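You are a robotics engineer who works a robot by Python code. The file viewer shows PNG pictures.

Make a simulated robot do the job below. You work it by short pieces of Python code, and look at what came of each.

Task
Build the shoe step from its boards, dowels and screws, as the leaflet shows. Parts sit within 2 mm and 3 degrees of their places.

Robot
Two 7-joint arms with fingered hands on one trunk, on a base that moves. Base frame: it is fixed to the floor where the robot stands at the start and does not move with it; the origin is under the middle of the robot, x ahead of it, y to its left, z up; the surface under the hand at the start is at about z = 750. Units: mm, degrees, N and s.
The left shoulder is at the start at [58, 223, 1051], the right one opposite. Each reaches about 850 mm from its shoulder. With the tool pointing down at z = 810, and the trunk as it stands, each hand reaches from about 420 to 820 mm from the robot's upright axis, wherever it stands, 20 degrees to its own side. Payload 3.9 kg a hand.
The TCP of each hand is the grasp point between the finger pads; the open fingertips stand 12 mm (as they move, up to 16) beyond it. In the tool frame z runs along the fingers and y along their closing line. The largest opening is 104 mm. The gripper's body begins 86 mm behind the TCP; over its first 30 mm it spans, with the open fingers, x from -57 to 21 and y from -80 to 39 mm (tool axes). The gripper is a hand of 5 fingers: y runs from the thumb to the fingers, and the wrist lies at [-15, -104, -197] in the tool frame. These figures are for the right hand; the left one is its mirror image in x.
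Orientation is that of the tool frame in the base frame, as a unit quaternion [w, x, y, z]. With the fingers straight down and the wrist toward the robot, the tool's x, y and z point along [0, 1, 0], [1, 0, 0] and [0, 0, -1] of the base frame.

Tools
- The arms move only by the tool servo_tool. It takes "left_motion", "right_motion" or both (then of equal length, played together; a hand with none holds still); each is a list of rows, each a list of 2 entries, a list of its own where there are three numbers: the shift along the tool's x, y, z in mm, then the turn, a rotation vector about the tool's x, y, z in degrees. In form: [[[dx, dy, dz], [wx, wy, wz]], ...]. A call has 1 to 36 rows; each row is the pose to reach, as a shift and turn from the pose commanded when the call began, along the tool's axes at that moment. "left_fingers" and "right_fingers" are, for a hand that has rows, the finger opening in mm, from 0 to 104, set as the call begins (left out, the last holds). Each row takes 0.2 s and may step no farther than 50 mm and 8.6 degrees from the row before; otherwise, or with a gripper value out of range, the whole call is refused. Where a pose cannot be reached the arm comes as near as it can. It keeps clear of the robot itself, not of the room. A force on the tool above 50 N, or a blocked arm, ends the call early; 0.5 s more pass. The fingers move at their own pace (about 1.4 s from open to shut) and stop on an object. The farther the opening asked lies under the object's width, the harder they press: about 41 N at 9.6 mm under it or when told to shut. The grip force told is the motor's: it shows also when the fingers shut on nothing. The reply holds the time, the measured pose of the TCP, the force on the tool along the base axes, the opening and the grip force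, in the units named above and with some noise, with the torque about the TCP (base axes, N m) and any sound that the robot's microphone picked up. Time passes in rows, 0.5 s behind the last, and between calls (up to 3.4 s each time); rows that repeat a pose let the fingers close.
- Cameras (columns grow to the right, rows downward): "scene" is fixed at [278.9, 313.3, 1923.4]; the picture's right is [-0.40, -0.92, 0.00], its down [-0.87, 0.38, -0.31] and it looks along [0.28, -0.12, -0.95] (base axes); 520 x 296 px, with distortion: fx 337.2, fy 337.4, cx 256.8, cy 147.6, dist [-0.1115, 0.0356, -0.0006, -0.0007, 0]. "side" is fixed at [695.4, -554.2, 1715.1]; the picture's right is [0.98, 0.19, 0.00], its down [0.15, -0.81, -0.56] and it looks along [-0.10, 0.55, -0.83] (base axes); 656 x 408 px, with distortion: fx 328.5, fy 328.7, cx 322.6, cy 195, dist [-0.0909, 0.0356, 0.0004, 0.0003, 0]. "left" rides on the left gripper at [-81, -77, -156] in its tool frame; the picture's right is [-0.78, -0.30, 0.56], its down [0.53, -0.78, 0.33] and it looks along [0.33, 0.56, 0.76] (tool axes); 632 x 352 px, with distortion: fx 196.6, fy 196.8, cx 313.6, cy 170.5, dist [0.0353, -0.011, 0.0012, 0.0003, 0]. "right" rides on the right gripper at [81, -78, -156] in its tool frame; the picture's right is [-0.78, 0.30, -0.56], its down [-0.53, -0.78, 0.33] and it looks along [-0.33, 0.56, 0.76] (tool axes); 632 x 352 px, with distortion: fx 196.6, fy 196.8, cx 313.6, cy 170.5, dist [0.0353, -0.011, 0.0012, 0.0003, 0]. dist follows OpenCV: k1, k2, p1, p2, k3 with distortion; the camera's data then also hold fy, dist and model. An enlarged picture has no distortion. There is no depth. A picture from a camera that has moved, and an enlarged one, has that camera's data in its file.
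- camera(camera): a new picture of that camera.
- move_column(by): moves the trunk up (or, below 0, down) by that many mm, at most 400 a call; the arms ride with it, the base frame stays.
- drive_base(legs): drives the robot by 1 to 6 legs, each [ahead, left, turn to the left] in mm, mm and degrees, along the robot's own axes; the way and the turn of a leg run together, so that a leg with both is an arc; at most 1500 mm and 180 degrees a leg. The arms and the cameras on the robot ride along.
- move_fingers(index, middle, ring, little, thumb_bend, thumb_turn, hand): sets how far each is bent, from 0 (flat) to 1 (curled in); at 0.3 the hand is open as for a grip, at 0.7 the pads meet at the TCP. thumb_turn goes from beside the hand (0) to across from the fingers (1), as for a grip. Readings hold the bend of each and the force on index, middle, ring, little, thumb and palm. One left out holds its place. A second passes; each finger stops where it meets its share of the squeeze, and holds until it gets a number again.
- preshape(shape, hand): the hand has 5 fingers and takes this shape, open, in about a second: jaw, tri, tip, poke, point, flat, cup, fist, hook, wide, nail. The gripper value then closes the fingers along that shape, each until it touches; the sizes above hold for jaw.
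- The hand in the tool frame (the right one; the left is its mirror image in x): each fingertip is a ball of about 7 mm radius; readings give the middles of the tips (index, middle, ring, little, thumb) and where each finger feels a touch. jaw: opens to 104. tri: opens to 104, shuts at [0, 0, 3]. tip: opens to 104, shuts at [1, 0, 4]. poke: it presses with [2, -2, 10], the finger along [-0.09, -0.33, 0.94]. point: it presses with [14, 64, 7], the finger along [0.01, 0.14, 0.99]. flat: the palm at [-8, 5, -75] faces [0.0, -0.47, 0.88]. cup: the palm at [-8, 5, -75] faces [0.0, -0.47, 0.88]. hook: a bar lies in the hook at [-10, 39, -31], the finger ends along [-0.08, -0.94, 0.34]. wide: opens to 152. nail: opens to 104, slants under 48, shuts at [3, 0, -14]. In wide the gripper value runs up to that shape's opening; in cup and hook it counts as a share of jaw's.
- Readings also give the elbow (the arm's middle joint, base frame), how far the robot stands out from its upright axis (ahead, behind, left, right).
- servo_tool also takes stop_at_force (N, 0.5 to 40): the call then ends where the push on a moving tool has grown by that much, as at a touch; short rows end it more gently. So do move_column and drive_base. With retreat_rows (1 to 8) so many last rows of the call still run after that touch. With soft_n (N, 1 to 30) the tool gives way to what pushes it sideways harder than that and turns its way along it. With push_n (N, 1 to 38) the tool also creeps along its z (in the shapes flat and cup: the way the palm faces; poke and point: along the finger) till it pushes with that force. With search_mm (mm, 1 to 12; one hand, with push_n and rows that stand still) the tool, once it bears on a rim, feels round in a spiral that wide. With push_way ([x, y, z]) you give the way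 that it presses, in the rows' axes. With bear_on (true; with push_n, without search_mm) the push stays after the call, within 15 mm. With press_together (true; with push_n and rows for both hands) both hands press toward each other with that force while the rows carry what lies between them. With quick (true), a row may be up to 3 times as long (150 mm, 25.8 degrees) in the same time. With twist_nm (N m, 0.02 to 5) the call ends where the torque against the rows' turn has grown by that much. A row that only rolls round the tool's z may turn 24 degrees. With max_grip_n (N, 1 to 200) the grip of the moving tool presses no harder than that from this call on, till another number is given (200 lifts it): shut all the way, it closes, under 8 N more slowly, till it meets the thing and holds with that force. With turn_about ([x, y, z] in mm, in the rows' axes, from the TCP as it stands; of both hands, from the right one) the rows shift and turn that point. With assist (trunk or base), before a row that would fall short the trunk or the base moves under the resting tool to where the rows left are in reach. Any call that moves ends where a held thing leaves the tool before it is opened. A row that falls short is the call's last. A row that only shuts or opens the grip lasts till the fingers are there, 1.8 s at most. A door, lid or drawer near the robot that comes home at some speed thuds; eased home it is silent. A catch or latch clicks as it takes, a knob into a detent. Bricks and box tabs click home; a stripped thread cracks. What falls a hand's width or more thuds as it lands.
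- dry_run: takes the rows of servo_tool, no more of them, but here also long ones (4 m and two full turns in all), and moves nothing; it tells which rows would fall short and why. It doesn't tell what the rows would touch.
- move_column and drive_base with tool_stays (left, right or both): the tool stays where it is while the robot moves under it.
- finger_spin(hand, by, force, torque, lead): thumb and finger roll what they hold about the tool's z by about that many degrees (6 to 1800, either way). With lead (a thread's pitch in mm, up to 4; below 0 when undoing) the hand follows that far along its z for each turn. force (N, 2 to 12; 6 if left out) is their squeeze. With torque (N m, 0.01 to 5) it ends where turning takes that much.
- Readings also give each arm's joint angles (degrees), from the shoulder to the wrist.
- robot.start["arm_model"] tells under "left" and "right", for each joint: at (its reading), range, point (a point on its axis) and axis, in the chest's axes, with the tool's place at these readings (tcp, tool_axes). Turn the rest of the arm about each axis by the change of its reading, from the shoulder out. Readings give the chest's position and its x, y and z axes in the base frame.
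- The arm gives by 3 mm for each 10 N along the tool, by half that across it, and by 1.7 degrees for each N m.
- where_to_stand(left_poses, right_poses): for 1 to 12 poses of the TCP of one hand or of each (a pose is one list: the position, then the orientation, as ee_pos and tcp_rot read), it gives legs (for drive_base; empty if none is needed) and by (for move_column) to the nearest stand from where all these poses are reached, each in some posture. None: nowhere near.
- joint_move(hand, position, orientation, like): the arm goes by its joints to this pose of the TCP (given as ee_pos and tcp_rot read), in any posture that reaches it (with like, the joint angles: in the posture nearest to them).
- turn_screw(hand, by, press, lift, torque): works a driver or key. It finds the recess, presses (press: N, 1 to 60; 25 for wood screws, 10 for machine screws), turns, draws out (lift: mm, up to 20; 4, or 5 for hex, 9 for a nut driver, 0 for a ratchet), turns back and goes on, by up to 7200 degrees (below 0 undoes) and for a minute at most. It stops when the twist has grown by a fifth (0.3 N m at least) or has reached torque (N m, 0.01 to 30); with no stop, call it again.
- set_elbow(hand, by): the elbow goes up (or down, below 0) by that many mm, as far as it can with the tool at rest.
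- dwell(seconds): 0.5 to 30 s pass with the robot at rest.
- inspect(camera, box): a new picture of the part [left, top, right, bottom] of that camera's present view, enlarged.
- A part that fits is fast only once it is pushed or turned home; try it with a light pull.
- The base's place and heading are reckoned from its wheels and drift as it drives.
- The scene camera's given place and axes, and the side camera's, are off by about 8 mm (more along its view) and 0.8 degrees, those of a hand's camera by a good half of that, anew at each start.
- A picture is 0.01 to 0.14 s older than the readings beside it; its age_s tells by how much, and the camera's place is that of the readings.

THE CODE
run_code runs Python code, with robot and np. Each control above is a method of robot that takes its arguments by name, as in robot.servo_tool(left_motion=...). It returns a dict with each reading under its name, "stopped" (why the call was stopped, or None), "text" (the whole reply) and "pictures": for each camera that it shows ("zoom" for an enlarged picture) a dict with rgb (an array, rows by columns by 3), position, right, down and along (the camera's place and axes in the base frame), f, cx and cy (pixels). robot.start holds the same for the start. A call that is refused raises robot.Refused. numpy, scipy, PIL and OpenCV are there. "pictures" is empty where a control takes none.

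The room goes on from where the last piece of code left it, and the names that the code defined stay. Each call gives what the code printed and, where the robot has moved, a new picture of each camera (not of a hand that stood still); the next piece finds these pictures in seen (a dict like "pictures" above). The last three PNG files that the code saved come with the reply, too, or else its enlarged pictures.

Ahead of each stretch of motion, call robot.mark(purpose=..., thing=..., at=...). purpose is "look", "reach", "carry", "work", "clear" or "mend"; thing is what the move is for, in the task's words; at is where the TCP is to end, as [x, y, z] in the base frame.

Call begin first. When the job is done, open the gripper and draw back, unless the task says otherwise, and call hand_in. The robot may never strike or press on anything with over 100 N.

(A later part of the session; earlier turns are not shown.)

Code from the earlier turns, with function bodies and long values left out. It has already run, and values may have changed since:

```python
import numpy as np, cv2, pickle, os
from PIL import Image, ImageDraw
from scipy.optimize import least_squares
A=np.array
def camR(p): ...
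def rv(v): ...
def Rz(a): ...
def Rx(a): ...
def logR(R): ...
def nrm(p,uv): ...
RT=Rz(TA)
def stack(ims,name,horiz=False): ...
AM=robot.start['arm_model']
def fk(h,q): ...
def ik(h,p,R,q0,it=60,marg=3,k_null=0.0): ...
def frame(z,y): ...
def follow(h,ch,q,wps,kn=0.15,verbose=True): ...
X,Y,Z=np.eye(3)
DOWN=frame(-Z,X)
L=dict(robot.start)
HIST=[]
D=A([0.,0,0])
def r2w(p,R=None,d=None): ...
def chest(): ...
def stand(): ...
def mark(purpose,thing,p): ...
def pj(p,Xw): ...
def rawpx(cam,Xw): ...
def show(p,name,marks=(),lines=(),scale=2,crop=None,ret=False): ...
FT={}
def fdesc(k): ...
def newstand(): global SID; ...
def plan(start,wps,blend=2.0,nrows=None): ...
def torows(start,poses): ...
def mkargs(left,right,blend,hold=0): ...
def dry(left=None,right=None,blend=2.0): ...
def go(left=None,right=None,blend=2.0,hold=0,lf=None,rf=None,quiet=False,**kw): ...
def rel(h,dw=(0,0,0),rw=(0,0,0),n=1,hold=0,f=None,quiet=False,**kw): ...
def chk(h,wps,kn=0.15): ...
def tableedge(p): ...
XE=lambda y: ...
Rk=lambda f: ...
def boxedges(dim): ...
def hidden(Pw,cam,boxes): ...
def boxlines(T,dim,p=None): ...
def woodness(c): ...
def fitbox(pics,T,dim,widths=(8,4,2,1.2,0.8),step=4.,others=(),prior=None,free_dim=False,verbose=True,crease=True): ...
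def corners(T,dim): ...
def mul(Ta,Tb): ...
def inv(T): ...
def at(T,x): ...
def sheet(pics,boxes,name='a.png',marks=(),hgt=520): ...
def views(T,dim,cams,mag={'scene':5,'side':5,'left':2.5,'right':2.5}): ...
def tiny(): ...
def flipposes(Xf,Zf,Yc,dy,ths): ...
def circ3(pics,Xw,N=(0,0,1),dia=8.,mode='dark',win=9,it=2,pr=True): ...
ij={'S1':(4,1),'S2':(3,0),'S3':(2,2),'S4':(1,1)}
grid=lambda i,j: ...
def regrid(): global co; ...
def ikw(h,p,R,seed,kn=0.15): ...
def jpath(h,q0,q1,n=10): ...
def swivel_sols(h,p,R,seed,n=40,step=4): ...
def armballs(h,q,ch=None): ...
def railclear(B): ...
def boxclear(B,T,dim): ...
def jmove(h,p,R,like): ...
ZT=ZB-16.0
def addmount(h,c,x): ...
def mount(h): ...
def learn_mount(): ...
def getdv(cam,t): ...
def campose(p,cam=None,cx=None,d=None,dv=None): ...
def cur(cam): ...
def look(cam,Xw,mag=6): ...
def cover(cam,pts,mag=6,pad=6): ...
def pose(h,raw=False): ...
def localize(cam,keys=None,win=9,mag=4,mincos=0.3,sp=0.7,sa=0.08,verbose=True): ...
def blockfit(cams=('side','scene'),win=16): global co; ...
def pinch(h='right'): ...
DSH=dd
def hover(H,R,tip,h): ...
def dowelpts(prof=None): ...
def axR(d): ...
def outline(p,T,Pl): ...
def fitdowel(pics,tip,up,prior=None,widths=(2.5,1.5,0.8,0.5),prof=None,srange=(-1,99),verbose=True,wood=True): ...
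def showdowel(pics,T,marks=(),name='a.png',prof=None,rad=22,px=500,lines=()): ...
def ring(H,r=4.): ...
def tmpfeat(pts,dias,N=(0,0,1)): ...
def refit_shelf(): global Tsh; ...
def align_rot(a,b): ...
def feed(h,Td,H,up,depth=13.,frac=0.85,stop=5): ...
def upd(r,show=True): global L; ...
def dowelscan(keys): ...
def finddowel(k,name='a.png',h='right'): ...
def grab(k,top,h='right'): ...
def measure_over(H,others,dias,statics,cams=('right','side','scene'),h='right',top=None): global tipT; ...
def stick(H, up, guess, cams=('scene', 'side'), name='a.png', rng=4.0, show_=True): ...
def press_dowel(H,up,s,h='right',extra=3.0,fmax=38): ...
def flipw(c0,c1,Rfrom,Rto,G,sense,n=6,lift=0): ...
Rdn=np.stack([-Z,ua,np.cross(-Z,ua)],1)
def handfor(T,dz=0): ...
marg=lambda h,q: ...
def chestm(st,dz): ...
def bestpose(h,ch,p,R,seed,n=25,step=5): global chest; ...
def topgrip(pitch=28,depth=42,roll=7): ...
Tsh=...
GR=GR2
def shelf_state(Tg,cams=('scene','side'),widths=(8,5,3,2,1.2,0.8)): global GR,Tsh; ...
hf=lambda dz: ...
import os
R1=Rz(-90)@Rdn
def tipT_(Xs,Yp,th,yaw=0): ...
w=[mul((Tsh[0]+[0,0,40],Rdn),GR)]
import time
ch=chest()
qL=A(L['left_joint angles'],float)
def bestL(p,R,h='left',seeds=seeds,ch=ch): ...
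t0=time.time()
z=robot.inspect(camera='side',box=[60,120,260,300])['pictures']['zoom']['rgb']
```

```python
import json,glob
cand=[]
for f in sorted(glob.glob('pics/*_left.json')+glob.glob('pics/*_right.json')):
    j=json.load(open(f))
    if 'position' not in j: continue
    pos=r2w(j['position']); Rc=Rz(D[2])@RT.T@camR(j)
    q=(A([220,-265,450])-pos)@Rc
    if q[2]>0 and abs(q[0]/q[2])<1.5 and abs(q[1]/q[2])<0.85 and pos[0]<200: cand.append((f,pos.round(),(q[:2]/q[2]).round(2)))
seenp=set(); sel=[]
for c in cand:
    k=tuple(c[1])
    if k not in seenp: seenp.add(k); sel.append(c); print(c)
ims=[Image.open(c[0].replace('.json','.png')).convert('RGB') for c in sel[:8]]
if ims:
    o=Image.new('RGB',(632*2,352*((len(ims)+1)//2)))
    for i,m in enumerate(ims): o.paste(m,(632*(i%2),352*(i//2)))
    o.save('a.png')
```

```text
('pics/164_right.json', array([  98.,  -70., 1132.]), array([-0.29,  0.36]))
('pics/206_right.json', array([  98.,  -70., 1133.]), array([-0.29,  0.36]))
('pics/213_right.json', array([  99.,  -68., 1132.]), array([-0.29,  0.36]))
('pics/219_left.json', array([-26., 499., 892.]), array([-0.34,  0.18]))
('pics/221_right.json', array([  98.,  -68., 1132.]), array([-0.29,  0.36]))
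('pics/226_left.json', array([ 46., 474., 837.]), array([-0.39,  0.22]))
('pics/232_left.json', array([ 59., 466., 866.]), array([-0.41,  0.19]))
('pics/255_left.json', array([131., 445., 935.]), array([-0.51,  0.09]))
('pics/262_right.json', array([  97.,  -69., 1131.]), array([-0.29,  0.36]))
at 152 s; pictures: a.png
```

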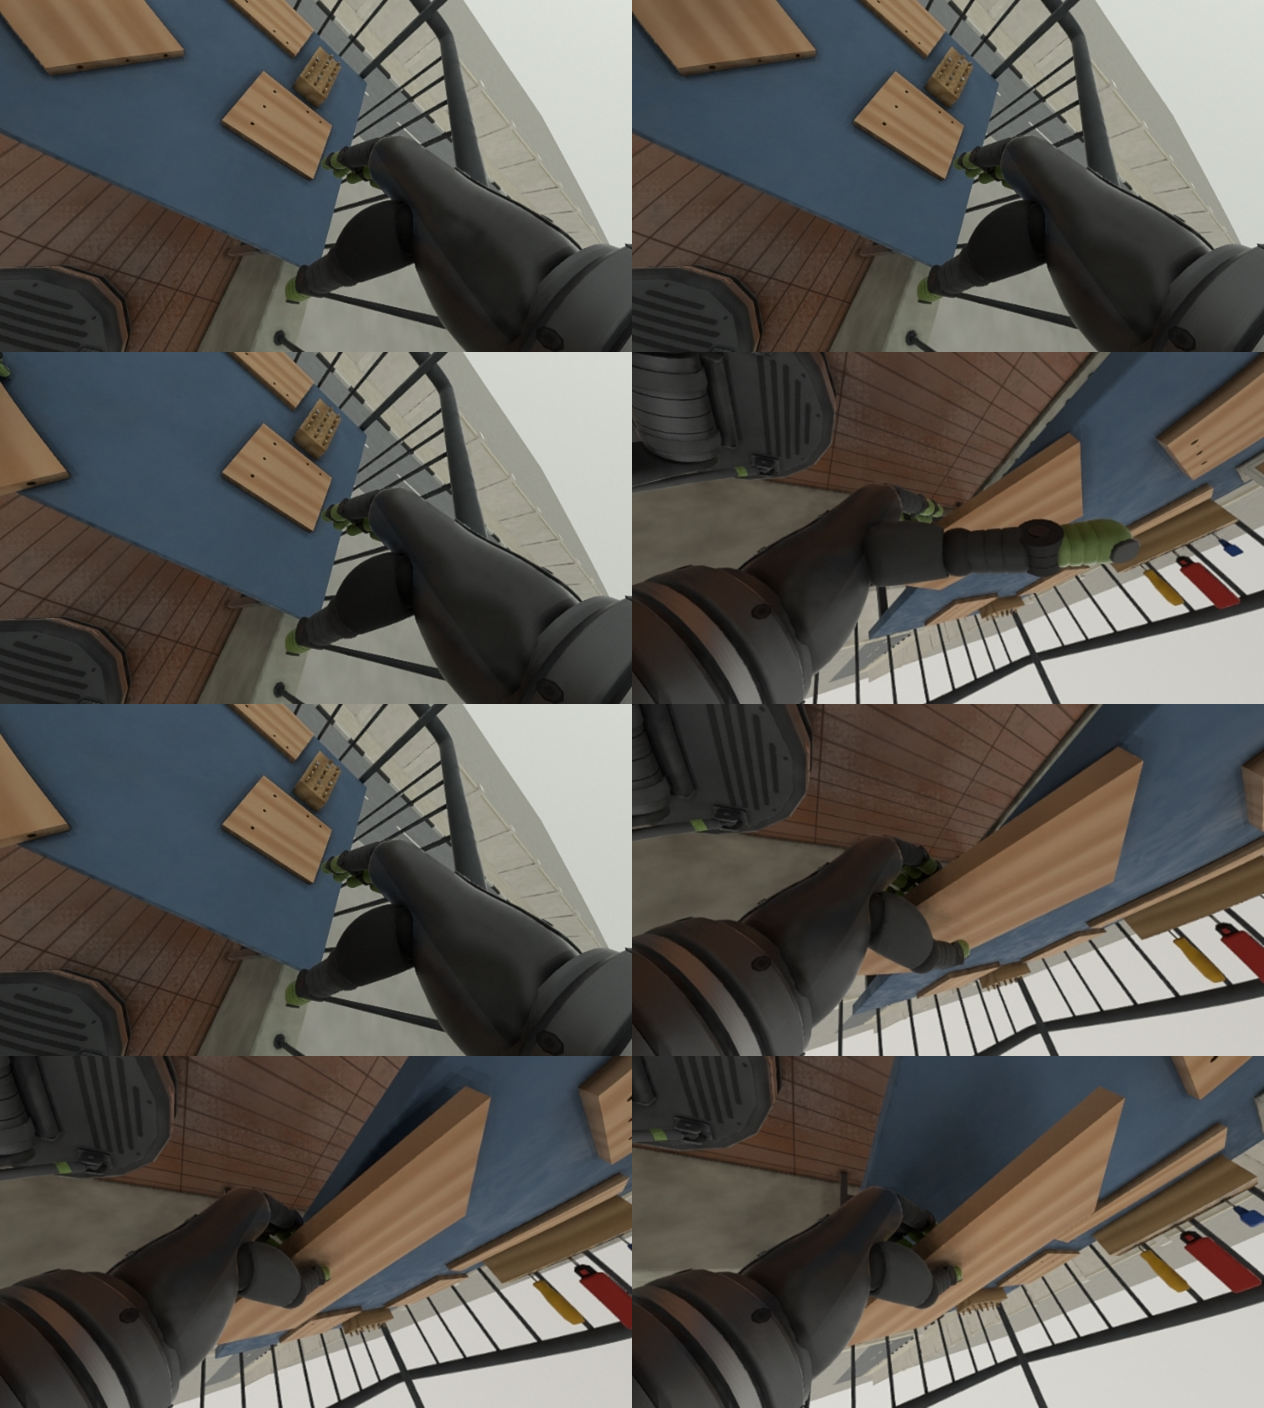

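```python
def oldray(name,uv):
    j=json.load(open('pics/%s.json'%name)); n=nrm(j,uv); d=camR(j)@A([n[0],n[1],1]); return r2w(j['position']),Rz(D[2])@RT.T@d
def oh(name,uv,z):
    o,d=oldray(name,uv); return (o+d*(z-o[2])/d[2]).round()
print('leg',oh('164_right',(226,247),0),oh('255_left',(844-632,1173-1056),0))
print('curb foot',oh('164_right',(205,330),0),oh('164_right',(232,270),0),oh('255_left',(700-632,1180-1056),0))
for z in (150,250,350):
    print(z,'base',[oh('164_right',uv,z)[:2].tolist() for uv in ((20,267),(70,268),(108,283),(126,305),(130,330),(124,350))])
    print(z,'base',[oh('219_left',(uv[0]-632,uv[1]-352),z)[:2].tolist() for uv in ((825,352),(834,400),(828,440),(808,465),(770,480),(700,478),(640,478))])
for h_ in HIST[::4]: print(round(h_['time_s']),h_['stands out'],h_['robot x, y, heading'],end=' | ')
print(os.path.getmtime('pics/219_left.json')-os.path.getmtime('pics/164_right.json'))
```

```text
leg [ 224. -265.    0.] [ 225. -269.    0.]
curb foot [ -89. -357.    0.] [ 143. -345.    0.] [-294. -452.    0.]
150 base [[-43.0, 241.0], [-10.0, 145.0], [-17.0, 35.0], [-56.0, -47.0], [-111.0, -100.0], [-157.0, -118.0]]
150 base [[-31.0, 297.0], [1.0, 186.0], [-3.0, 44.0], [-56.0, -82.0], [-169.0, -187.0], [-348.0, -225.0], [-483.0, -259.0]]
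250 base [[-29.0, 209.0], [1.0, 123.0], [-5.0, 24.0], [-41.0, -50.0], [-89.0, -97.0], [-131.0, -113.0]]
250 base [[-30.0, 325.0], [-3.0, 228.0], [-6.0, 106.0], [-52.0, -4.0], [-150.0, -95.0], [-305.0, -127.0], [-421.0, -156.0]]
350 base [[-14.0, 178.0], [12.0, 101.0], [6.0, 14.0], [-25.0, -52.0], [-68.0, -94.0], [-105.0, -108.0]]
350 base [[-30.0, 352.0], [-6.0, 270.0], [-9.0, 167.0], [-48.0, 75.0], [-130.0, -2.0], [-261.0, -30.0], [-360.0, -54.0]]
2 [695.0, 424.0, 324.0, 565.0] [-190.7, 217.4, -20.9] | 11 [571.0, 382.0, 478.0, 558.0] [-190.8, 217.6, -20.9] | 23 [509.0, 382.0, 579.0, 557.0] [-190.8, 217.6, -20.9] | 33 [508.0, 382.0, 449.0, 558.0] [31.3, 124.9, -21.0] | 43 [559.0, 382.0, 419.0, 526.0] [31.3, 124.9, -21.0] | 48 [655.0, 381.0, 419.0, 496.0] [31.3, 124.9, -21.0] | 54 [659.0, 381.0, 419.0, 497.0] [31.3, 124.9, -21.0] | 69 [626.0, 382.0, 420.0, 310.0] [31.3, 124.9, -21.0] | 77 [659.0, 382.0, 415.0, 509.0] [31.3, 124.9, -21.0] | 87 [512.0, 382.0, 416.0, 370.0] [31.3, 124.9, -21.0] | 94 [508.0, 382.0, 416.0, 392.0] [31.3, 124.9, -21.0] | 101 [508.0, 384.0, 416.0, 392.0] [31.3, 124.9, -21.0] | 109 [615.0, 383.0, 416.0, 352.0] [31.3, 124.9, -21.0] | 123 [583.0, 382.0, 283.0, 584.0] [31.3, 124.9, -21.0] | 132 [646.0, 381.0, 284.0, 351.0] [125.3, 86.2, -21.2] | 144 [726.0, 382.0, 547.0, 279.0] [125.3, 86.2, -21.2] | 152 [725.0, 386.0, 549.0, 295.0] [125.3, 86.2, -21.2] | 0.0
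at 152 s; pictures: none, as the robot has not moved
```

```python
E=FT['E']; print(E,FT['K'])
ims=[]
for c in ('scene','side'):
    z=look(c,E-[0,0,80],6); t,R=campose(z); r=int(120*z['f']/((E-t)@R[:,2]))
    ims.append(show(z,None,crop=(E-[0,0,80],r),scale=400/r))
stack(ims,'a.png',True)
# best earlier hand-camera views of the driver
cand=[]
for f in sorted(glob.glob('pics/*_left.json')+glob.glob('pics/*_right.json')+glob.glob('pics/*_zoom.json')):
    j=json.load(open(f))
    if 'position' not in j: continue
    pos=r2w(j['position']); Rc=Rz(D[2])@RT.T@camR(j); q=(E-[0,0,100]-pos)@Rc
    if q[2]>0 and abs(q[0]/q[2]*j['f'])<j['cx']*0.95 and abs(q[1]/q[2]*j['f'])<j['cy']*0.95: cand.append((round(j['f']/q[2],2),f,pos.round().tolist()))
print(sorted(cand)[::-1][:14])
```

```text
[836.93 400.72 976.7 ] [838.68 486.34 886.71]
[(np.float64(2.54), 'pics/796_zoom.json', [635.0, 40.0, 1115.0]), (np.float64(1.9), 'pics/225_zoom.json', [845.0, -271.0, 1715.0]), (np.float64(1.9), 'pics/071_zoom.json', [845.0, -271.0, 1715.0]), (np.float64(1.89), 'pics/076_zoom.json', [845.0, -271.0, 1715.0]), (np.float64(1.88), 'pics/066_zoom.json', [845.0, -271.0, 1715.0]), (np.float64(1.84), 'pics/061_zoom.json', [845.0, -271.0, 1715.0]), (np.float64(1.83), 'pics/075_zoom.json', [845.0, -271.0, 1715.0]), (np.float64(1.83), 'pics/070_zoom.json', [845.0, -271.0, 1715.0]), (np.float64(1.82), 'pics/065_zoom.json', [845.0, -271.0, 1715.0]), (np.float64(1.8), 'pics/060_zoom.json', [845.0, -271.0, 1715.0]), (np.float64(1.77), 'pics/096_zoom.json', [498.0, 200.0, 1156.0]), (np.float64(1.77), 'pics/095_zoom.json', [498.0, 200.0, 1156.0]), (np.float64(1.76), 'pics/100_zoom.json', [498.0, 200.0, 1156.0]), (np.float64(1.76), 'pics/099_zoom.json', [498.0, 200.0, 1156.0])]
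at 152 s; pictures: a.png
```

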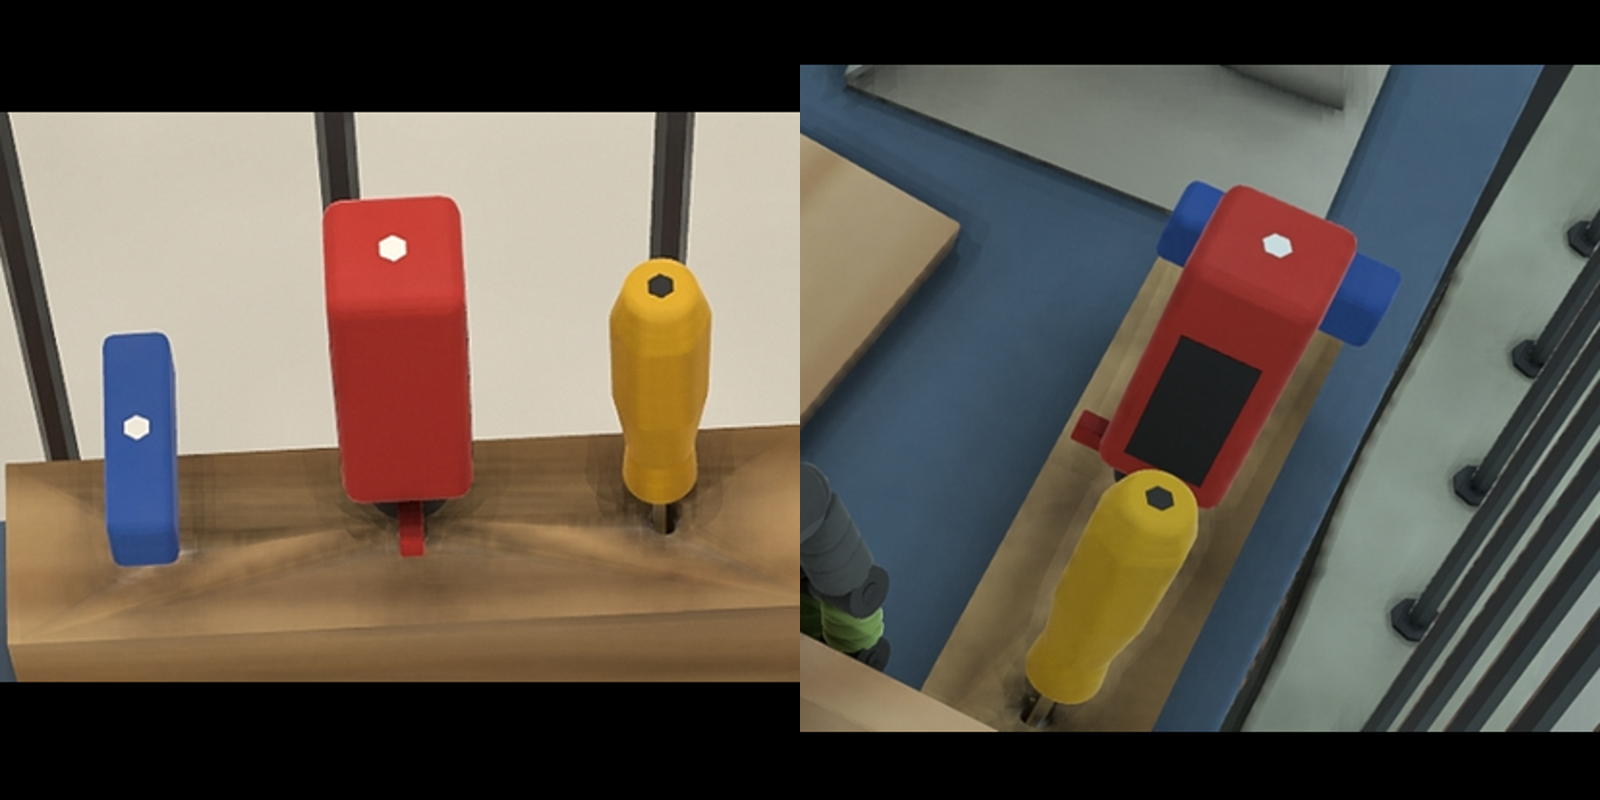

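```python
RD=Rz(3)@DOWN
wl=[(A([640,400,1040.]),Rx(-40)@DOWN),(A([775,400,1120.]),RD)]
chk('left',wl); dry(left=wl)
q1=follow('left',chest(),L['left_joint angles'],[pose('left')]+wl,verbose=False)[1][-1]
ch2=chestm(stand(),20); print(chestm(stand(),100),chest())
follow('left',ch2,q1,[(A([775,400,1040.]),RD),(A([835,400,1005.]),RD),(A([837,400,915.]),RD),(A([837,400,1000.]),RD),(A([700,480,1020.]),Rz(20)@DOWN),(A([560,600,1020.]),Rz(25)@DOWN)])
al=10; u=A([np.sin(np.radians(al)),-np.cos(np.radians(al)),0])
def tipP(Ps,th,al=10):
    R=Rz(al)@Rx(th)@R1; return A([Ps[0],Ps[1],ZT])-R@A([DSH[0]/2+16,93.85,0]),R
for Pc in ([500,220],[490,280]):
    T0=tipP(A(Pc)+94*u[:2],0); w=[mul((Tsh[0]+[0,0,50],Rdn),GR)]
    for f in (.5,1): w.append(mul((Tsh[0]+[0,0,50]+f*(T0[0]-Tsh[0]),Rz(-80*f)@Rdn),GR))
    P0=A(Pc)+94*u[:2]; P1=A([501,372.])
    for f,th in ((0,0),(0,40),(.6,55),(1,70),(1,90)): w.append(mul(tipP(P0+f*(P1-P0),th),GR))
    print([x[0].round().tolist() for x in w]); chk('right',w)
```

```text
0 err 0.0 marg 43 [ 16.  68. -47. 101.  16.  34. 128.] elbow [ 148.  643. 1024.] wrist [389. 524. 884.]
   1 err 12.9 marg 3 [ 131.   58. -144.   86.  -16.   30.  169.] elbow [ 261.  615. 1252.] wrist [ 545.  555. 1165.]
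   2 err 36.5 marg 3 [ 111.   10. -144.    5.  -31.   72.  169.] elbow [ 418.  387. 1239.] wrist [ 704.  434. 1329.]
rows 15 left hand would fall short: row 8, 9, 10, 11, 12, 13, 14, 15 (row 8: joint 3, 7 at its end (1 is at the shoulder); short by 19.0 mm and 5.0 degrees; another posture of the arm reaches the last pose; with assist the robot looks for a place from which the rows are in reach)
left fingertips at the last pose, as now bent (base frame): [[902.0, 80.0, 1114.0], [907.0, 97.0, 1114.0], [914.0, 112.0, 1118.0], [919.0, 125.0, 1130.0], [846.0, 105.0, 1115.0]]
(array([  70.17,  122.88, 1158.8 ]), array([[ 1.  ,  0.  ,  0.05],
       [-0.  ,  1.  , -0.  ],
       [-0.05,  0.  ,  1.  ]])) (array([  65.02,  120.65, 1154.9 ]), array([[ 1.  ,  0.  ,  0.05],
       [-0.  ,  1.  ,  0.  ],
       [-0.05, -0.  ,  1.  ]]))
   0 err 43.2 marg 3 [ 118.   10. -144.    5.  -32.   78.  169.] elbow [ 448.  390. 1165.] wrist [ 732.  437. 1259.]
   1 err 34.7 marg 3 [ 113.   10. -144.    5.  -30.   66.  169.] elbow [ 455.  388. 1137.] wrist [ 747.  433. 1206.]
   2 err 22.8 marg 3 [ 104.   10. -144.    5.  -29.   59.  169.] elbow [ 461.  388. 1091.] wrist [ 760.  434. 1118.]
   3 err 21.7 marg 3 [ 112.    9. -144.    5.  -30.   65.  169.] elbow [ 456.  388. 1135.] wrist [ 748.  433. 1201.]
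   4 err 87.2 marg 3 [ 118.   19. -144.    5.  -36.   86.  169.] elbow [ 438.  440. 1163.] wrist [ 711.  533. 1255.]
   5 err 144.2 marg 3 [ 123.   34. -144.    5.  -30.   99.  169.] elbow [ 396.  519. 1175.] wrist [ 628.  684. 1277.]
[[766.0, 135.0, 1057.0], [633.0, 180.0, 1057.0], [500.0, 224.0, 1056.0], [500.0, 224.0, 1006.0], [533.0, 39.0, 1009.0], [535.0, 123.0, 977.0], [538.0, 168.0, 929.0], [546.0, 120.0, 847.0]]
   0 err 0.0 marg 26 [ 91.   3. -68.  34.  98. -65. -84.] elbow [ 432. -101. 1147.] wrist [ 703.   26. 1192.]
   1 err 0.1 marg 24 [ 95.   1. -65.  29.  97. -71. -84.] elbow [ 431.  -87. 1175.] wrist [ 704.   26. 1242.]
   2 err 0.0 marg 30 [ 98.  11. -80.  87.  61. -73.  10.] elbow [ 427. -148. 1184.] wrist [ 515.  136. 1242.]
   3 err 0.0 marg 14 [119.  -9. -97.  91.  75. -95.  69.] elbow [ 394.  -33. 1289.] wrist [ 382.  266. 1241.]
   4 err 0.0 marg 13 [ 116.  -10. -103.   93.   73.  -91.   74.] elbow [ 399.  -25. 1274.] wrist [ 382.  266. 1191.]
   5 err 0.0 marg 21 [ 99.  49. -90. 122.  65. -61.  67.] elbow [ 334. -335. 1178.] wrist [ 438.  -50. 1190.]
   6 err 0.0 marg 23 [ 84.  41. -84. 119.  54. -53.  78.] elbow [ 362. -301. 1116.] wrist [ 447.  -11. 1134.]
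   7 err 0.0 marg 27 [ 67.  37. -78. 113.  42. -39.  83.] elbow [ 350. -285. 1037.] wrist [ 457.   -2. 1051.]
   8 err 0.0 marg 33 [ 58.  44. -89.  99.  54.   2.  72.] elbow [ 309. -316. 1012.] wrist [471. -82. 909.]
[[766.0, 135.0, 1057.0], [628.0, 210.0, 1057.0], [490.0, 284.0, 1056.0], [490.0, 284.0, 1006.0], [523.0, 99.0, 1009.0], [531.0, 147.0, 977.0], [538.0, 168.0, 929.0], [546.0, 120.0, 847.0]]
   0 err 0.0 marg 26 [ 91.   3. -68.  34.  98. -65. -84.] elbow [ 432. -101. 1147.] wrist [ 703.   26. 1192.]
   1 err 0.1 marg 24 [ 95.   1. -65.  29.  97. -71. -84.] elbow [ 431.  -87. 1175.] wrist [ 704.   26. 1242.]
   2 err 0.0 marg 29 [ 99.   7. -81.  84.  60. -73.  12.] elbow [ 429. -121. 1189.] wrist [ 510.  166. 1242.]
   3 err 0.1 marg 4 [118. -19. -96.  79.  75. -96.  67.] elbow [ 379.   25. 1279.] wrist [ 372.  326. 1241.]
   4 err 0.1 marg 3 [112. -20. -99.  81.  70. -95.  71.] elbow [ 390.   28. 1247.] wrist [ 372.  326. 1191.]
   5 err 0.0 marg 11 [100.  38. -90. 121.  61. -65.  77.] elbow [ 372. -288. 1185.] wrist [ 428.   10. 1190.]
   6 err 0.0 marg 24 [ 85.  37. -84. 118.  51. -55.  82.] elbow [ 376. -282. 1116.] wrist [ 443.   13. 1134.]
   7 err 0.0 marg 27 [ 67.  37. -79. 113.  42. -39.  83.] elbow [ 351. -285. 1039.] wrist [ 457.   -2. 1051.]
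   8 err 0.0 marg 33 [ 58.  44. -89.  99.  53.   2.  73.] elbow [ 309. -316. 1012.] wrist [471. -82. 909.]
at 152 s; pictures: scene, side
```

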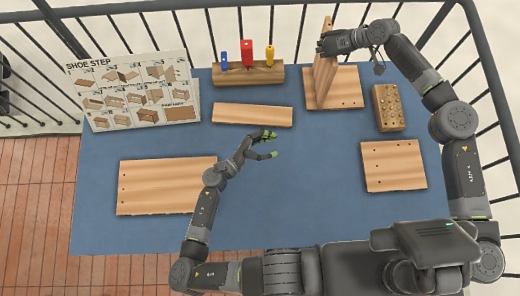

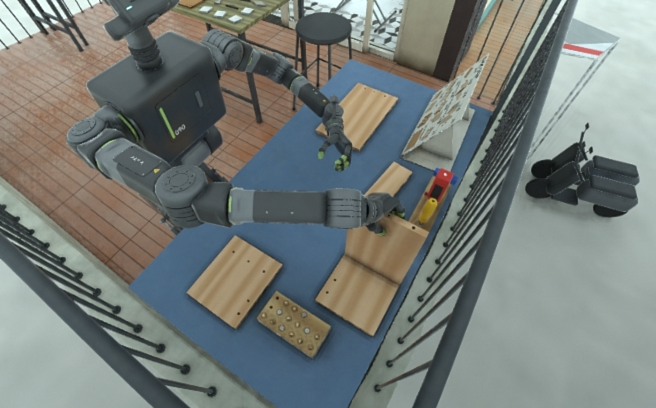

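```python
ph=A([765,405,1120.])
q,ep,ea=ikw('left',ph,RD,[85,10,-30,45,25,-75,20]); print(q.round(),ep,ea)
so=swivel_sols('left',ph,RD,q,20,8)
pc,Rc=chest()
for s in so[::3]: print(s.round(),(pc+Rc@fk('left',s)[2][3]).round(),round(marg('left',s)))
jpath('left',L['left_joint angles'],q)
follow('left',ch2,q,[(ph-[0,0,80],RD),(A([835,400,1005.]),RD),(A([837,400,915.]),RD),(A([837,400,1000.]),RD),(A([680,450,1020.]),Rz(15)@DOWN),(A([520,560,1000.]),Rz(20)@DOWN)])
al=15; u=A([np.sin(np.radians(al)),-np.cos(np.radians(al)),0]); P1=A([495,400.])
pe,Re=mul(tipP(P1,90,al),GR); print(pe)
for s in swivel_sols('right',pe,Re,[58,44,-89,99,54,2,72],24,8)[::2]:
    B=armballs('right',s); print(s.round(),(pc+Rc@fk('right',s)[2][3]).round(),round(marg('right',s)),round(railclear(B)))
```

```text
[ 94.  27. -51.  52.  51. -86.  18.] 0.01085129073113265 0.0025098061433875365
[ 96.  28. -57.  52.  56. -84.  19.] [ 400.  485. 1179.] 31
[103.  31. -74.  52.  69. -78.  23.] [ 390.  497. 1207.] 37
[110.  32. -91.  52.  82. -71.  25.] [ 381.  500. 1237.] 44
[ 117.   31. -109.   52.   95.  -64.   25.] [ 372.  496. 1267.] 38
[ 124.   28. -125.   52.  109.  -58.   23.] [ 366.  483. 1294.] 22
[ 129.   24. -141.   52.  125.  -52.   19.] [ 361.  464. 1318.] 6
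[ 90.  24. -40.  52.  42. -89.  15.] [ 410.  465. 1154.] 26
[ 87.  18. -24.  52.  27. -93.   9.] [ 418.  438. 1136.] 22
[ 85.  12.  -8.  52.  12. -96.   2.] [ 426.  407. 1125.] 19
[ 84.   5.   7.  52.  -3. -97.  -6.] [ 430.  372. 1124.] 18
[ 86.  -2.  22.  52. -19. -95. -13.] [ 432.  339. 1132.] 20
[ 90.  -8.  37.  52. -34. -92. -20.] [ 431.  309. 1150.] 15
[ 95. -13.  53.  52. -49. -87. -26.] [ 426.  285. 1174.] 10
   tcp [496. 328. 900.] elbow [100. 593. 938.] wrist [390. 525. 883.]
   tcp [579. 354. 921.] elbow [137. 583. 930.] wrist [431. 520. 894.]
   tcp [653. 382. 939.] elbow [176. 573. 928.] wrist [472. 512. 913.]
   tcp [716. 410. 954.] elbow [216. 563. 934.] wrist [513. 502. 939.]
   tcp [767. 431. 965.] elbow [256. 552. 948.] wrist [552. 491. 973.]
   tcp [805. 443. 975.] elbow [294. 540. 970.] wrist [ 587.  479. 1014.]
   tcp [827. 446. 988.] elbow [328. 529. 998.] wrist [ 617.  466. 1063.]
   tcp [ 834.  441. 1007.] elbow [ 357.  517. 1034.] wrist [ 641.  452. 1119.]
   tcp [ 826.  430. 1034.] elbow [ 380.  504. 1075.] wrist [ 657.  439. 1181.]
   tcp [ 802.  417. 1072.] elbow [ 396.  492. 1121.] wrist [ 663.  426. 1248.]
   tcp [ 765.  405. 1120.] elbow [ 403.  479. 1170.] wrist [ 660.  415. 1317.]
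   0 err 0.0 marg 31 [103.  36. -65.  65.  63. -84.  27.] elbow [ 410.  524. 1105.] wrist [ 660.  415. 1237.]
   1 err 0.0 marg 34 [104.  22. -68.  36.  64. -73.  15.] elbow [ 444.  453. 1112.] wrist [ 730.  410. 1202.]
   2 err 0.0 marg 37 [ 95.  26. -69.  43.  61. -66.  20.] elbow [ 440.  471. 1061.] wrist [ 732.  410. 1112.]
   3 err 0.0 marg 34 [103.  22. -67.  36.  63. -72.  15.] elbow [ 445.  451. 1109.] wrist [ 732.  410. 1197.]
   4 err 0.0 marg 27 [105.  54. -74.  91.  66. -88.  49.] elbow [ 344.  598. 1104.] wrist [ 575.  437. 1217.]
   5 err 0.0 marg 27 [106.  87. -73. 117.  74. -87.  48.] elbow [ 170.  673. 1083.] wrist [ 417.  538. 1197.]
[562.13 152.49 847.08]
[  71.   37. -103.   91.   51.   10.   83.] [ 356. -282. 1045.] 44 41
[  68.   37. -100.   91.   39.    8.   93.] [ 351. -283. 1036.] 47 37
[ 66.  37. -97.  91.  27.   7. 104.] [ 347. -284. 1029.] 50 35
[ 65.  37. -95.  91.  15.   7. 114.] [ 343. -285. 1023.] 52 34
[ 63.  37. -92.  91.   4.   7. 125.] [ 340. -285. 1018.] 47 33
[ 62.  37. -90.  91.  -8.   7. 135.] [ 337. -285. 1012.] 37 33
[ 60.  37. -88.  91. -20.   7. 146.] [ 334. -285. 1007.] 26 33
[ 59.  37. -86.  91. -31.   7. 157.] [ 330. -285. 1001.] 15 33
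[ 57.  37. -83.  91. -43.   9. 167.] [ 325. -284.  993.] 5 34
[  74.   36. -108.   91.   62.   12.   75.] [ 363. -278. 1057.] 39 48
[  79.   34. -115.   91.   73.   16.   68.] [ 374. -272. 1075.] 32 62
[  84.   32. -124.   91.   82.   22.   64.] [ 386. -260. 1099.] 23 84
[  90.   27. -134.   91.   89.   29.   63.] [ 400. -240. 1125.] 13 114
[  95.   22. -144.   91.   96.   37.   63.] [ 412. -214. 1150.] 3 150
at 152 s; pictures: none, as the robot has not moved
```

```python
def jwps(h,qs):
    pc,Rc=chest(); out=[]; p0,R0,_,_=fk(h,qs[0]); pa,Ra=pose(h); dp=pa-(pc+Rc@p0); dR=logR(Ra@(Rc@R0).T)
    for i,q in enumerate(qs[1:]):
        f=1-(i+1)/(len(qs)-1); p,R,_,_=fk(h,q); out.append((pc+Rc@p+f*dp,rv(f*dR)@Rc@R))
    return out
q0=A(L['left_joint angles'],float); q1=A([94,27,-51,52,51,-86,18.])
qs=[q0+(q1-q0)*t+np.sin(np.pi*t)*A([8,8,0,38,0,-8,0]) for t in np.linspace(0,1,15)]
wl=jwps('left',qs); wl[-1]=(ph,RD)
DRV=(E-[0,0,56],np.eye(3))
for (p,R),q in zip(wl,qs[1:]):
    B=armballs('left',q); print(p.round(),R[:,2].round(2),q.round(),round(boxclear(B,DRV,[42,42,113])),round(boxclear(B,Tsh,DSH)))
r=dry(left=wl)
```

```text
[537. 310. 976.] [ 0.11 -0.99 -0.  ] [  5.  50. -14. 106. -26.  27. 156.] 226 199
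[ 566.  296. 1047.] [ 0.22 -0.98  0.  ] [ 14.  50. -17. 110. -20.  16. 145.] 209 171
[ 586.  286. 1110.] [ 0.33 -0.95  0.  ] [ 22.  50. -20. 114. -14.   6. 134.] 220 156
[ 602.  281. 1159.] [ 0.43 -0.9  -0.01] [ 31.  50. -23. 117.  -8.  -4. 124.] 242 162
[ 619.  280. 1196.] [ 0.54 -0.84 -0.04] [ 38.  49. -26. 118.  -2. -14. 113.] 262 176
[ 641.  283. 1218.] [ 0.64 -0.76 -0.11] [ 46.  48. -28. 117.   4. -23. 103.] 273 189
[ 668.  292. 1229.] [ 0.72 -0.67 -0.21] [ 53.  47. -31. 114.  10. -32.  92.] 275 199
[ 698.  305. 1228.] [ 0.76 -0.55 -0.34] [ 60.  45. -34. 110.  16. -41.  81.] 267 207
[ 728.  322. 1218.] [ 0.76 -0.43 -0.49] [ 66.  42. -37. 104.  21. -49.  71.] 243 213
[ 755.  341. 1199.] [ 0.7  -0.31 -0.65] [ 72.  40. -40.  96.  27. -57.  60.] 215 217
[ 774.  360. 1176.] [ 0.58 -0.2  -0.79] [ 78.  37. -43.  86.  33. -65.  50.] 186 223
[ 783.  379. 1152.] [ 0.41 -0.11 -0.91] [ 84.  34. -45.  75.  39. -72.  39.] 161 230
[ 780.  394. 1132.] [ 0.2  -0.04 -0.98] [ 89.  30. -48.  64.  45. -79.  29.] 142 232
[ 765.  405. 1120.] [ 0.  0. -1.] [ 94.  27. -51.  52.  51. -86.  18.] 134 239
rows 24 every row is in reach
left fingertips at the last pose, as now bent (base frame): [[895.0, 89.0, 1114.0], [900.0, 105.0, 1114.0], [906.0, 121.0, 1118.0], [911.0, 133.0, 1130.0], [838.0, 113.0, 1115.0]]
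at 152 s; pictures: scene, side
```

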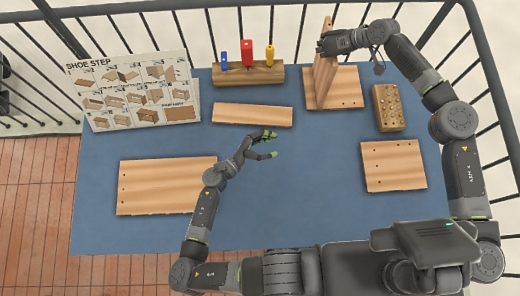

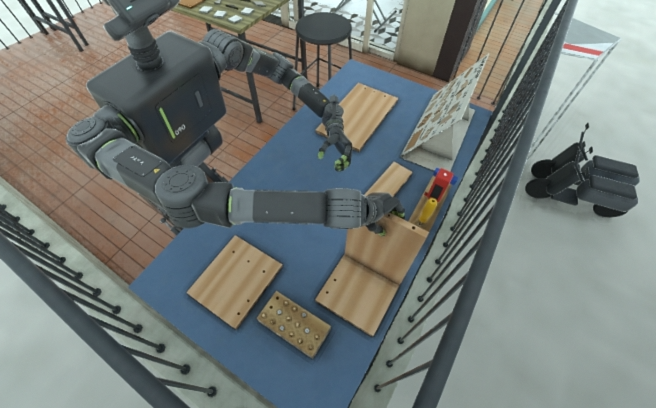

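```python
qs=[q0+(q1-q0)*t+np.sin(np.pi*t)*A([5,6,0,22,0,-10,0]) for t in np.linspace(0,1,15)]
wl=jwps('left',qs); wl[-1]=(ph,RD)
print([round(boxclear(armballs('left',q),DRV,[42,42,113])) for q in qs],[w[0].round().tolist() for w in wl[::3]])
a=mkargs(wl,None,2.0); n=len(a['left_motion']); p,R=pose('right')
a['right_motion']=[[[float(v) for v in R.T@A([0,0,min(6*(i+1),18.)])],[0,0,0]] for i in range(n)]
r=robot.dry_run(**a); print(n,r['text'][:200])
if 'every row' in r['text']:
    mark('reach','electric driver',E-[0,0,58]); upd(robot.servo_tool(**a,left_fingers=74))
```

```text
[266, 217, 179, 156, 149, 149, 149, 146, 140, 133, 125, 119, 117, 121, 134] [[550.0, 328.0, 951.0], [672.0, 349.0, 1078.0], [752.0, 380.0, 1130.0], [795.0, 403.0, 1119.0], [782.0, 407.0, 1111.0]]
22 every row is in reach
left fingertips at the last pose, as now bent (base frame): [[895.0, 89.0, 1114.0], [900.0, 105.0, 1114.0], [906.0, 121.0, 1118.0], [911.0, 133.0, 1130.0], [838.0, 113.0, 1115.0]
t=157.0 stopped=None | left joints allow a turn about the tool's z of: [40.0, -60.0] | right joints allow a turn about the tool's z of: [30.0, 0.0]
  L [ 770.   405.4 1117.2] z [-0.01  0.   -1.  ] y [ 1.    0.05 -0.01] F [0.6 0.2 0. ] M [ 0.02 -0.02  0.01] gap 74.6 grip 0.1 q [106  31 -83  51  76 -74  23]
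  R [ 767.5  134.6 1008.7] z [ 0.46  0.04 -0.89] y [-0.16  0.99 -0.04] F [-2.3 -1.7 13.2] M [-0.05  0.01  0.06] gap 8.6 grip 41.1 q [ 98   3 -96  33 127 -58 -88]
at 157 s; pictures: scene, left, side
```

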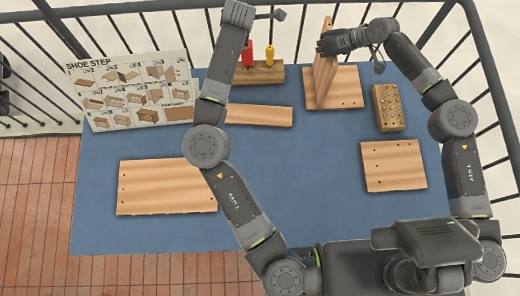

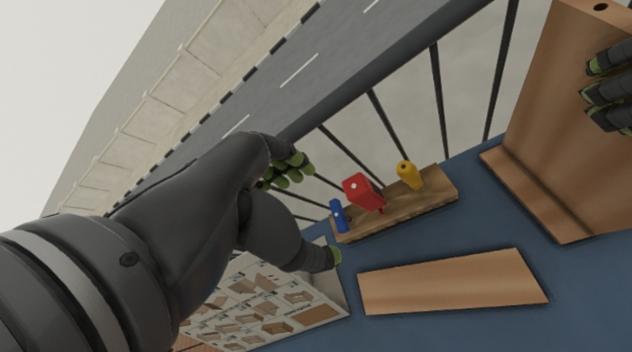

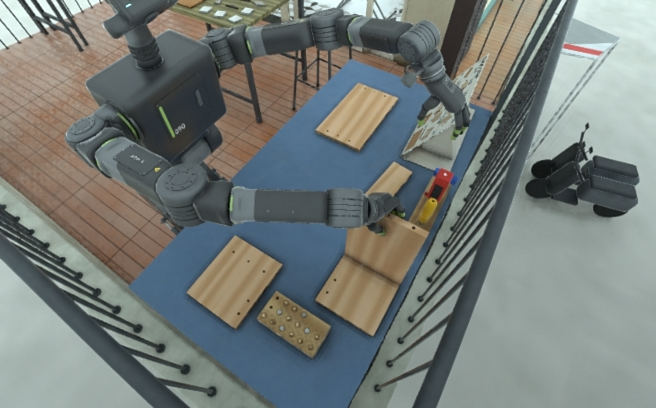

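```python
upd(robot.move_column(by=-80,tool_stays='right')); print(chest()[0])
localize('left',keys=['E','K','A4','A5'],mincos=0.2)
pL=cover('left',[E+[0,0,10],E+[40,40,-160],E+[-40,-40,-160],E+[-40,40,-160],E+[40,-40,0]],6)
Image.fromarray(pL['rgb']).resize((pL['rgb'].shape[1]*2,pL['rgb'].shape[0]*2)).save('a.png')
```

```text
t=158.8 stopped=None | 
  L [ 770.1  404.9 1038.1] z [-0.  0. -1.] y [ 1.    0.05 -0.  ] F [0.7 0.3 0.2] M [ 0.03 -0.02 -0.03] gap 74.6 grip 0.1 q [ 95  29 -45  61  48 -91  20]
  R [ 767.6  134.3 1008.8] z [ 0.46  0.04 -0.89] y [-0.16  0.99 -0.04] F [-1.8 -0.3 10.7] M [-0.    0.03  0.03] gap 8.6 grip 41.1 q [112   8 -96  42 127 -62 -79]
[  93.09  120.06 1077.6 ]
  loc left ['E', 'K'] dv [-0.2  -0.71  0.4   0.08  0.02 -0.02] rms 0.03 max 0.04
at 159 s; pictures: scene, left, side, a.png
```

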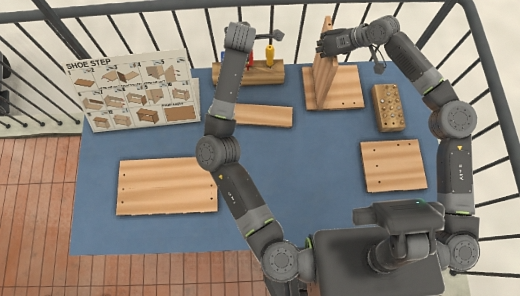

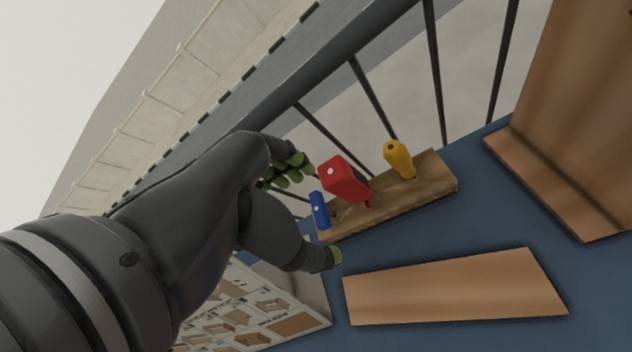

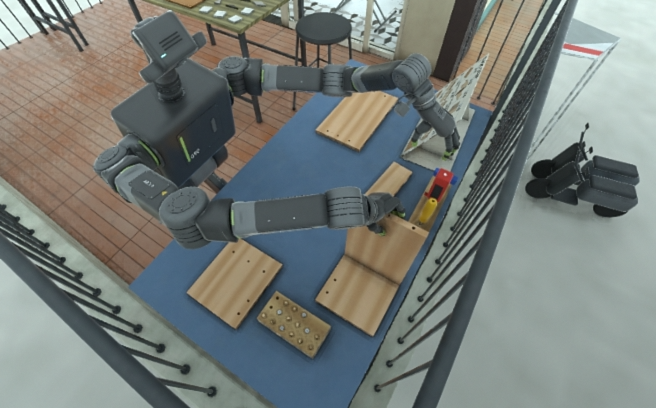

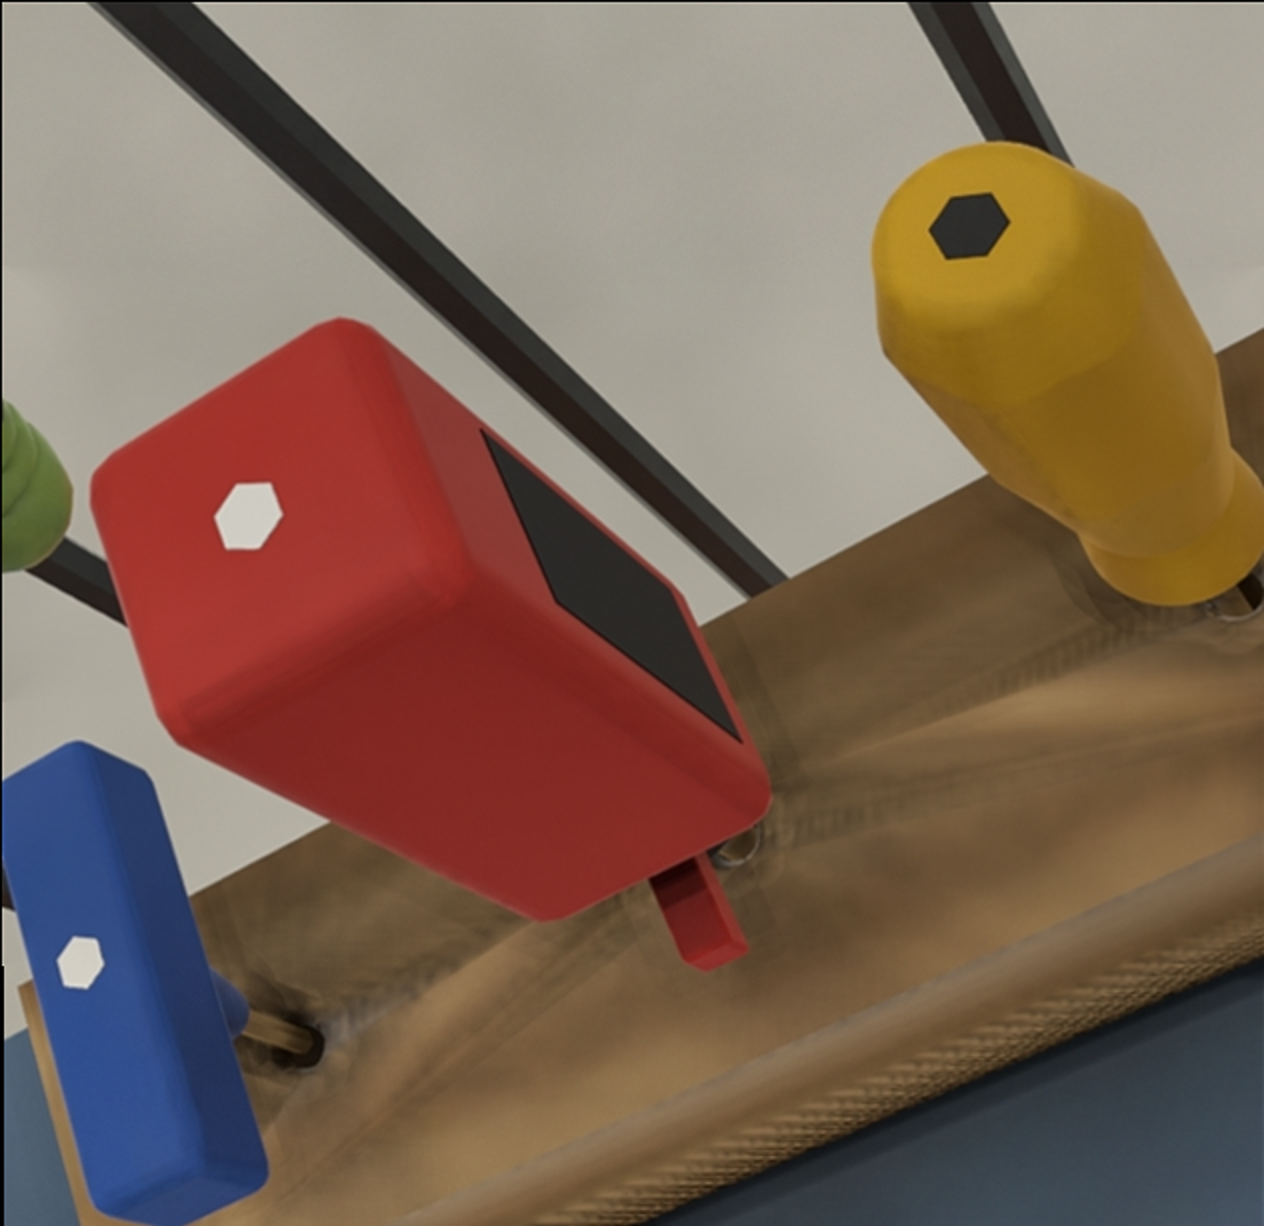

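```python
src='''
_sp=A([[np.sin(a)*np.cos(b),np.sin(a)*np.sin(b),np.cos(a)] for a in np.linspace(0,np.pi,13) for b in np.linspace(0,2*np.pi,24,endpoint=False)])
_sg=np.sign(np.round(_sp,6)); _keep=(_sg!=0).all(1)
_S=np.concatenate([np.concatenate([np.abs(_sp[(_sp>=-1e-9).all(1)])*s,np.tile(s,((_sp>=-1e-9).all(1).sum(),1))],1) for s in [A([a,b,c]) for a in(-1,1) for b in(-1,1) for c in(-1,1)]])
def rbox(sh,S=None):
    S=_S if S is None else S
    return S[:,3:]*(A(sh[:3])/2-sh[3])+S[:,:3]*sh[3]
def redness(c): return (c[...,0]-np.maximum(c[...,1],c[...,2]))/(c.sum(-1)+15)
def fitdriver(pics,T,sh,widths=(5,3,1.5,0.8),free=False,verbose=True,top=None):
    T=(A(T[0],float),T[1].copy()); sh=A(sh,float)
    for p in pics: p['pose']=campose(p); p['_f']=cv2.GaussianBlur(np.asarray(p['rgb']).astype(np.float32),(0,0),0.8)
    for w in widths:
        ob=[]
        for p in pics:
            idx,uv=outline(p,T,rbox(sh)); cen=uv.mean(0); k=p['f']/((T[0]-p['pose'][0])@p['pose'][1][:,2]); ring_=np.concatenate([_S[idx],_S[idx[:1]]]); u2=pj(p,at(T,rbox(sh,ring_)))
            cum=np.concatenate([[0],np.cumsum(np.linalg.norm(np.diff(u2,axis=0),axis=1))]); ss=np.arange(0,cum[-1],1.2*k)
            S3=np.stack([np.interp(ss,cum,ring_[:,j]) for j in range(6)],1); P2=pj(p,at(T,rbox(sh,S3))); tg=np.roll(P2,-1,0)-np.roll(P2,1,0); N=np.stack([tg[:,1],-tg[:,0]],1); N/=np.linalg.norm(N,axis=1)[:,None]; N*=np.sign(((P2-cen)*N).sum(1))[:,None]
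            o=np.linspace(-w-1.2,w+1.2,int((w+1.2)*16)|1); S_=(P2[:,None]+o[None,:,None]*k*N[:,None]).astype(np.float32); c=cv2.remap(p['_f'],S_[...,0],S_[...,1],cv2.INTER_LINEAR)
            g=np.linalg.norm(np.gradient(c,axis=1),axis=2)/((o[1]-o[0])*k); ci=np.roll(c,7,1); co_=np.roll(c,-7,1)
            ok=(redness(ci)>0.27)&(redness(co_)<0.22)&(co_.sum(-1)>0)&~((co_[...,1]>co_[...,0]*1.08)&(co_[...,1]>co_[...,2]*1.25))
            sc=g*ok; sc[:,:7]=0; sc[:,-7:]=0; i=sc.argmax(1); m=sc.max(1)>1.5
            if m.sum(): ob.append((p,S3[m],(P2+o[i][:,None]*k*N)[m],N[m],k))
        def TT(x): return T[0]+x[:3],rv(x[3:6])@T[1]
        def rs(x,raw=False):
            t=TT(x); s_=sh+(x[6:] if free else 0); r=[((pj(p,at(t,rbox(s_,S3)))-Q)*N).sum(1)/k for p,S3,Q,N,k in ob]
            if raw: return r
            return np.concatenate([q/max(0.15,w/5) for q in r]+[x[:3]/10,x[3:6]/10]+([x[6:]/3] if free else [])+([(at(t,[0,0,-s_[2]/2])-top)/0.1] if top is not None else []))
        so=least_squares(rs,np.zeros(10 if free else 6),loss='cauchy'); r=rs(so.x,True); T=TT(so.x)
        if free: sh=sh+so.x[6:]
    if verbose: print('driver',T[0].round(2),'z',T[1][:,2].round(4),'y',T[1][:,1].round(3),'sd',np.sqrt(np.diag(np.linalg.pinv(so.jac.T@so.jac))).round(2),[(o_[0]['cam'],len(q),int((np.abs(q)<0.25).sum())) for o_,q in zip(ob,r)],sh.round(2) if free else '')
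    return (T,sh) if free else T
def showdriver(pics,T,sh,name='a.png',marks=(),rad=110,px=600,cen=(0,0,30)):
    ims=[]
    for p in pics:
        Pl=rbox(sh); idx,_=outline(p,T,Pl); c=at(T,cen); t,R=campose(p); r=int(rad*p['f']/((c-t)@R[:,2]))
        ims.append(show(p,None,marks=marks,lines=[at(T,Pl[list(idx)+[idx[0]]])],crop=(c,r),scale=px/2/r))
    stack(ims,name,True)
'''
open('lib14.py','w').write(src); exec(src)
Tdr=(E-[0,0,56],DOWN)
pics=[pL,look('side',E-[0,0,60],6),look('scene',E-[0,0,60],6)]
Tdr,SHD=fitdriver(pics,Tdr,[42,42,112,6],free=True,top=FT['E'])
showdriver(pics,Tdr,SHD)
```

```text
driver [836.27 400.29 922.66] z [-0.01 -0.   -1.  ] y [ 1.   -0.   -0.01] sd [0.03 0.03 0.08 0.05 0.04 0.09 0.08 0.04 0.22 0.11] [('left', 169, 153), ('side', 202, 150), ('scene', 63, 41)] [ 42.    41.4  107.96   5.98]
at 159 s; pictures: a.png
```

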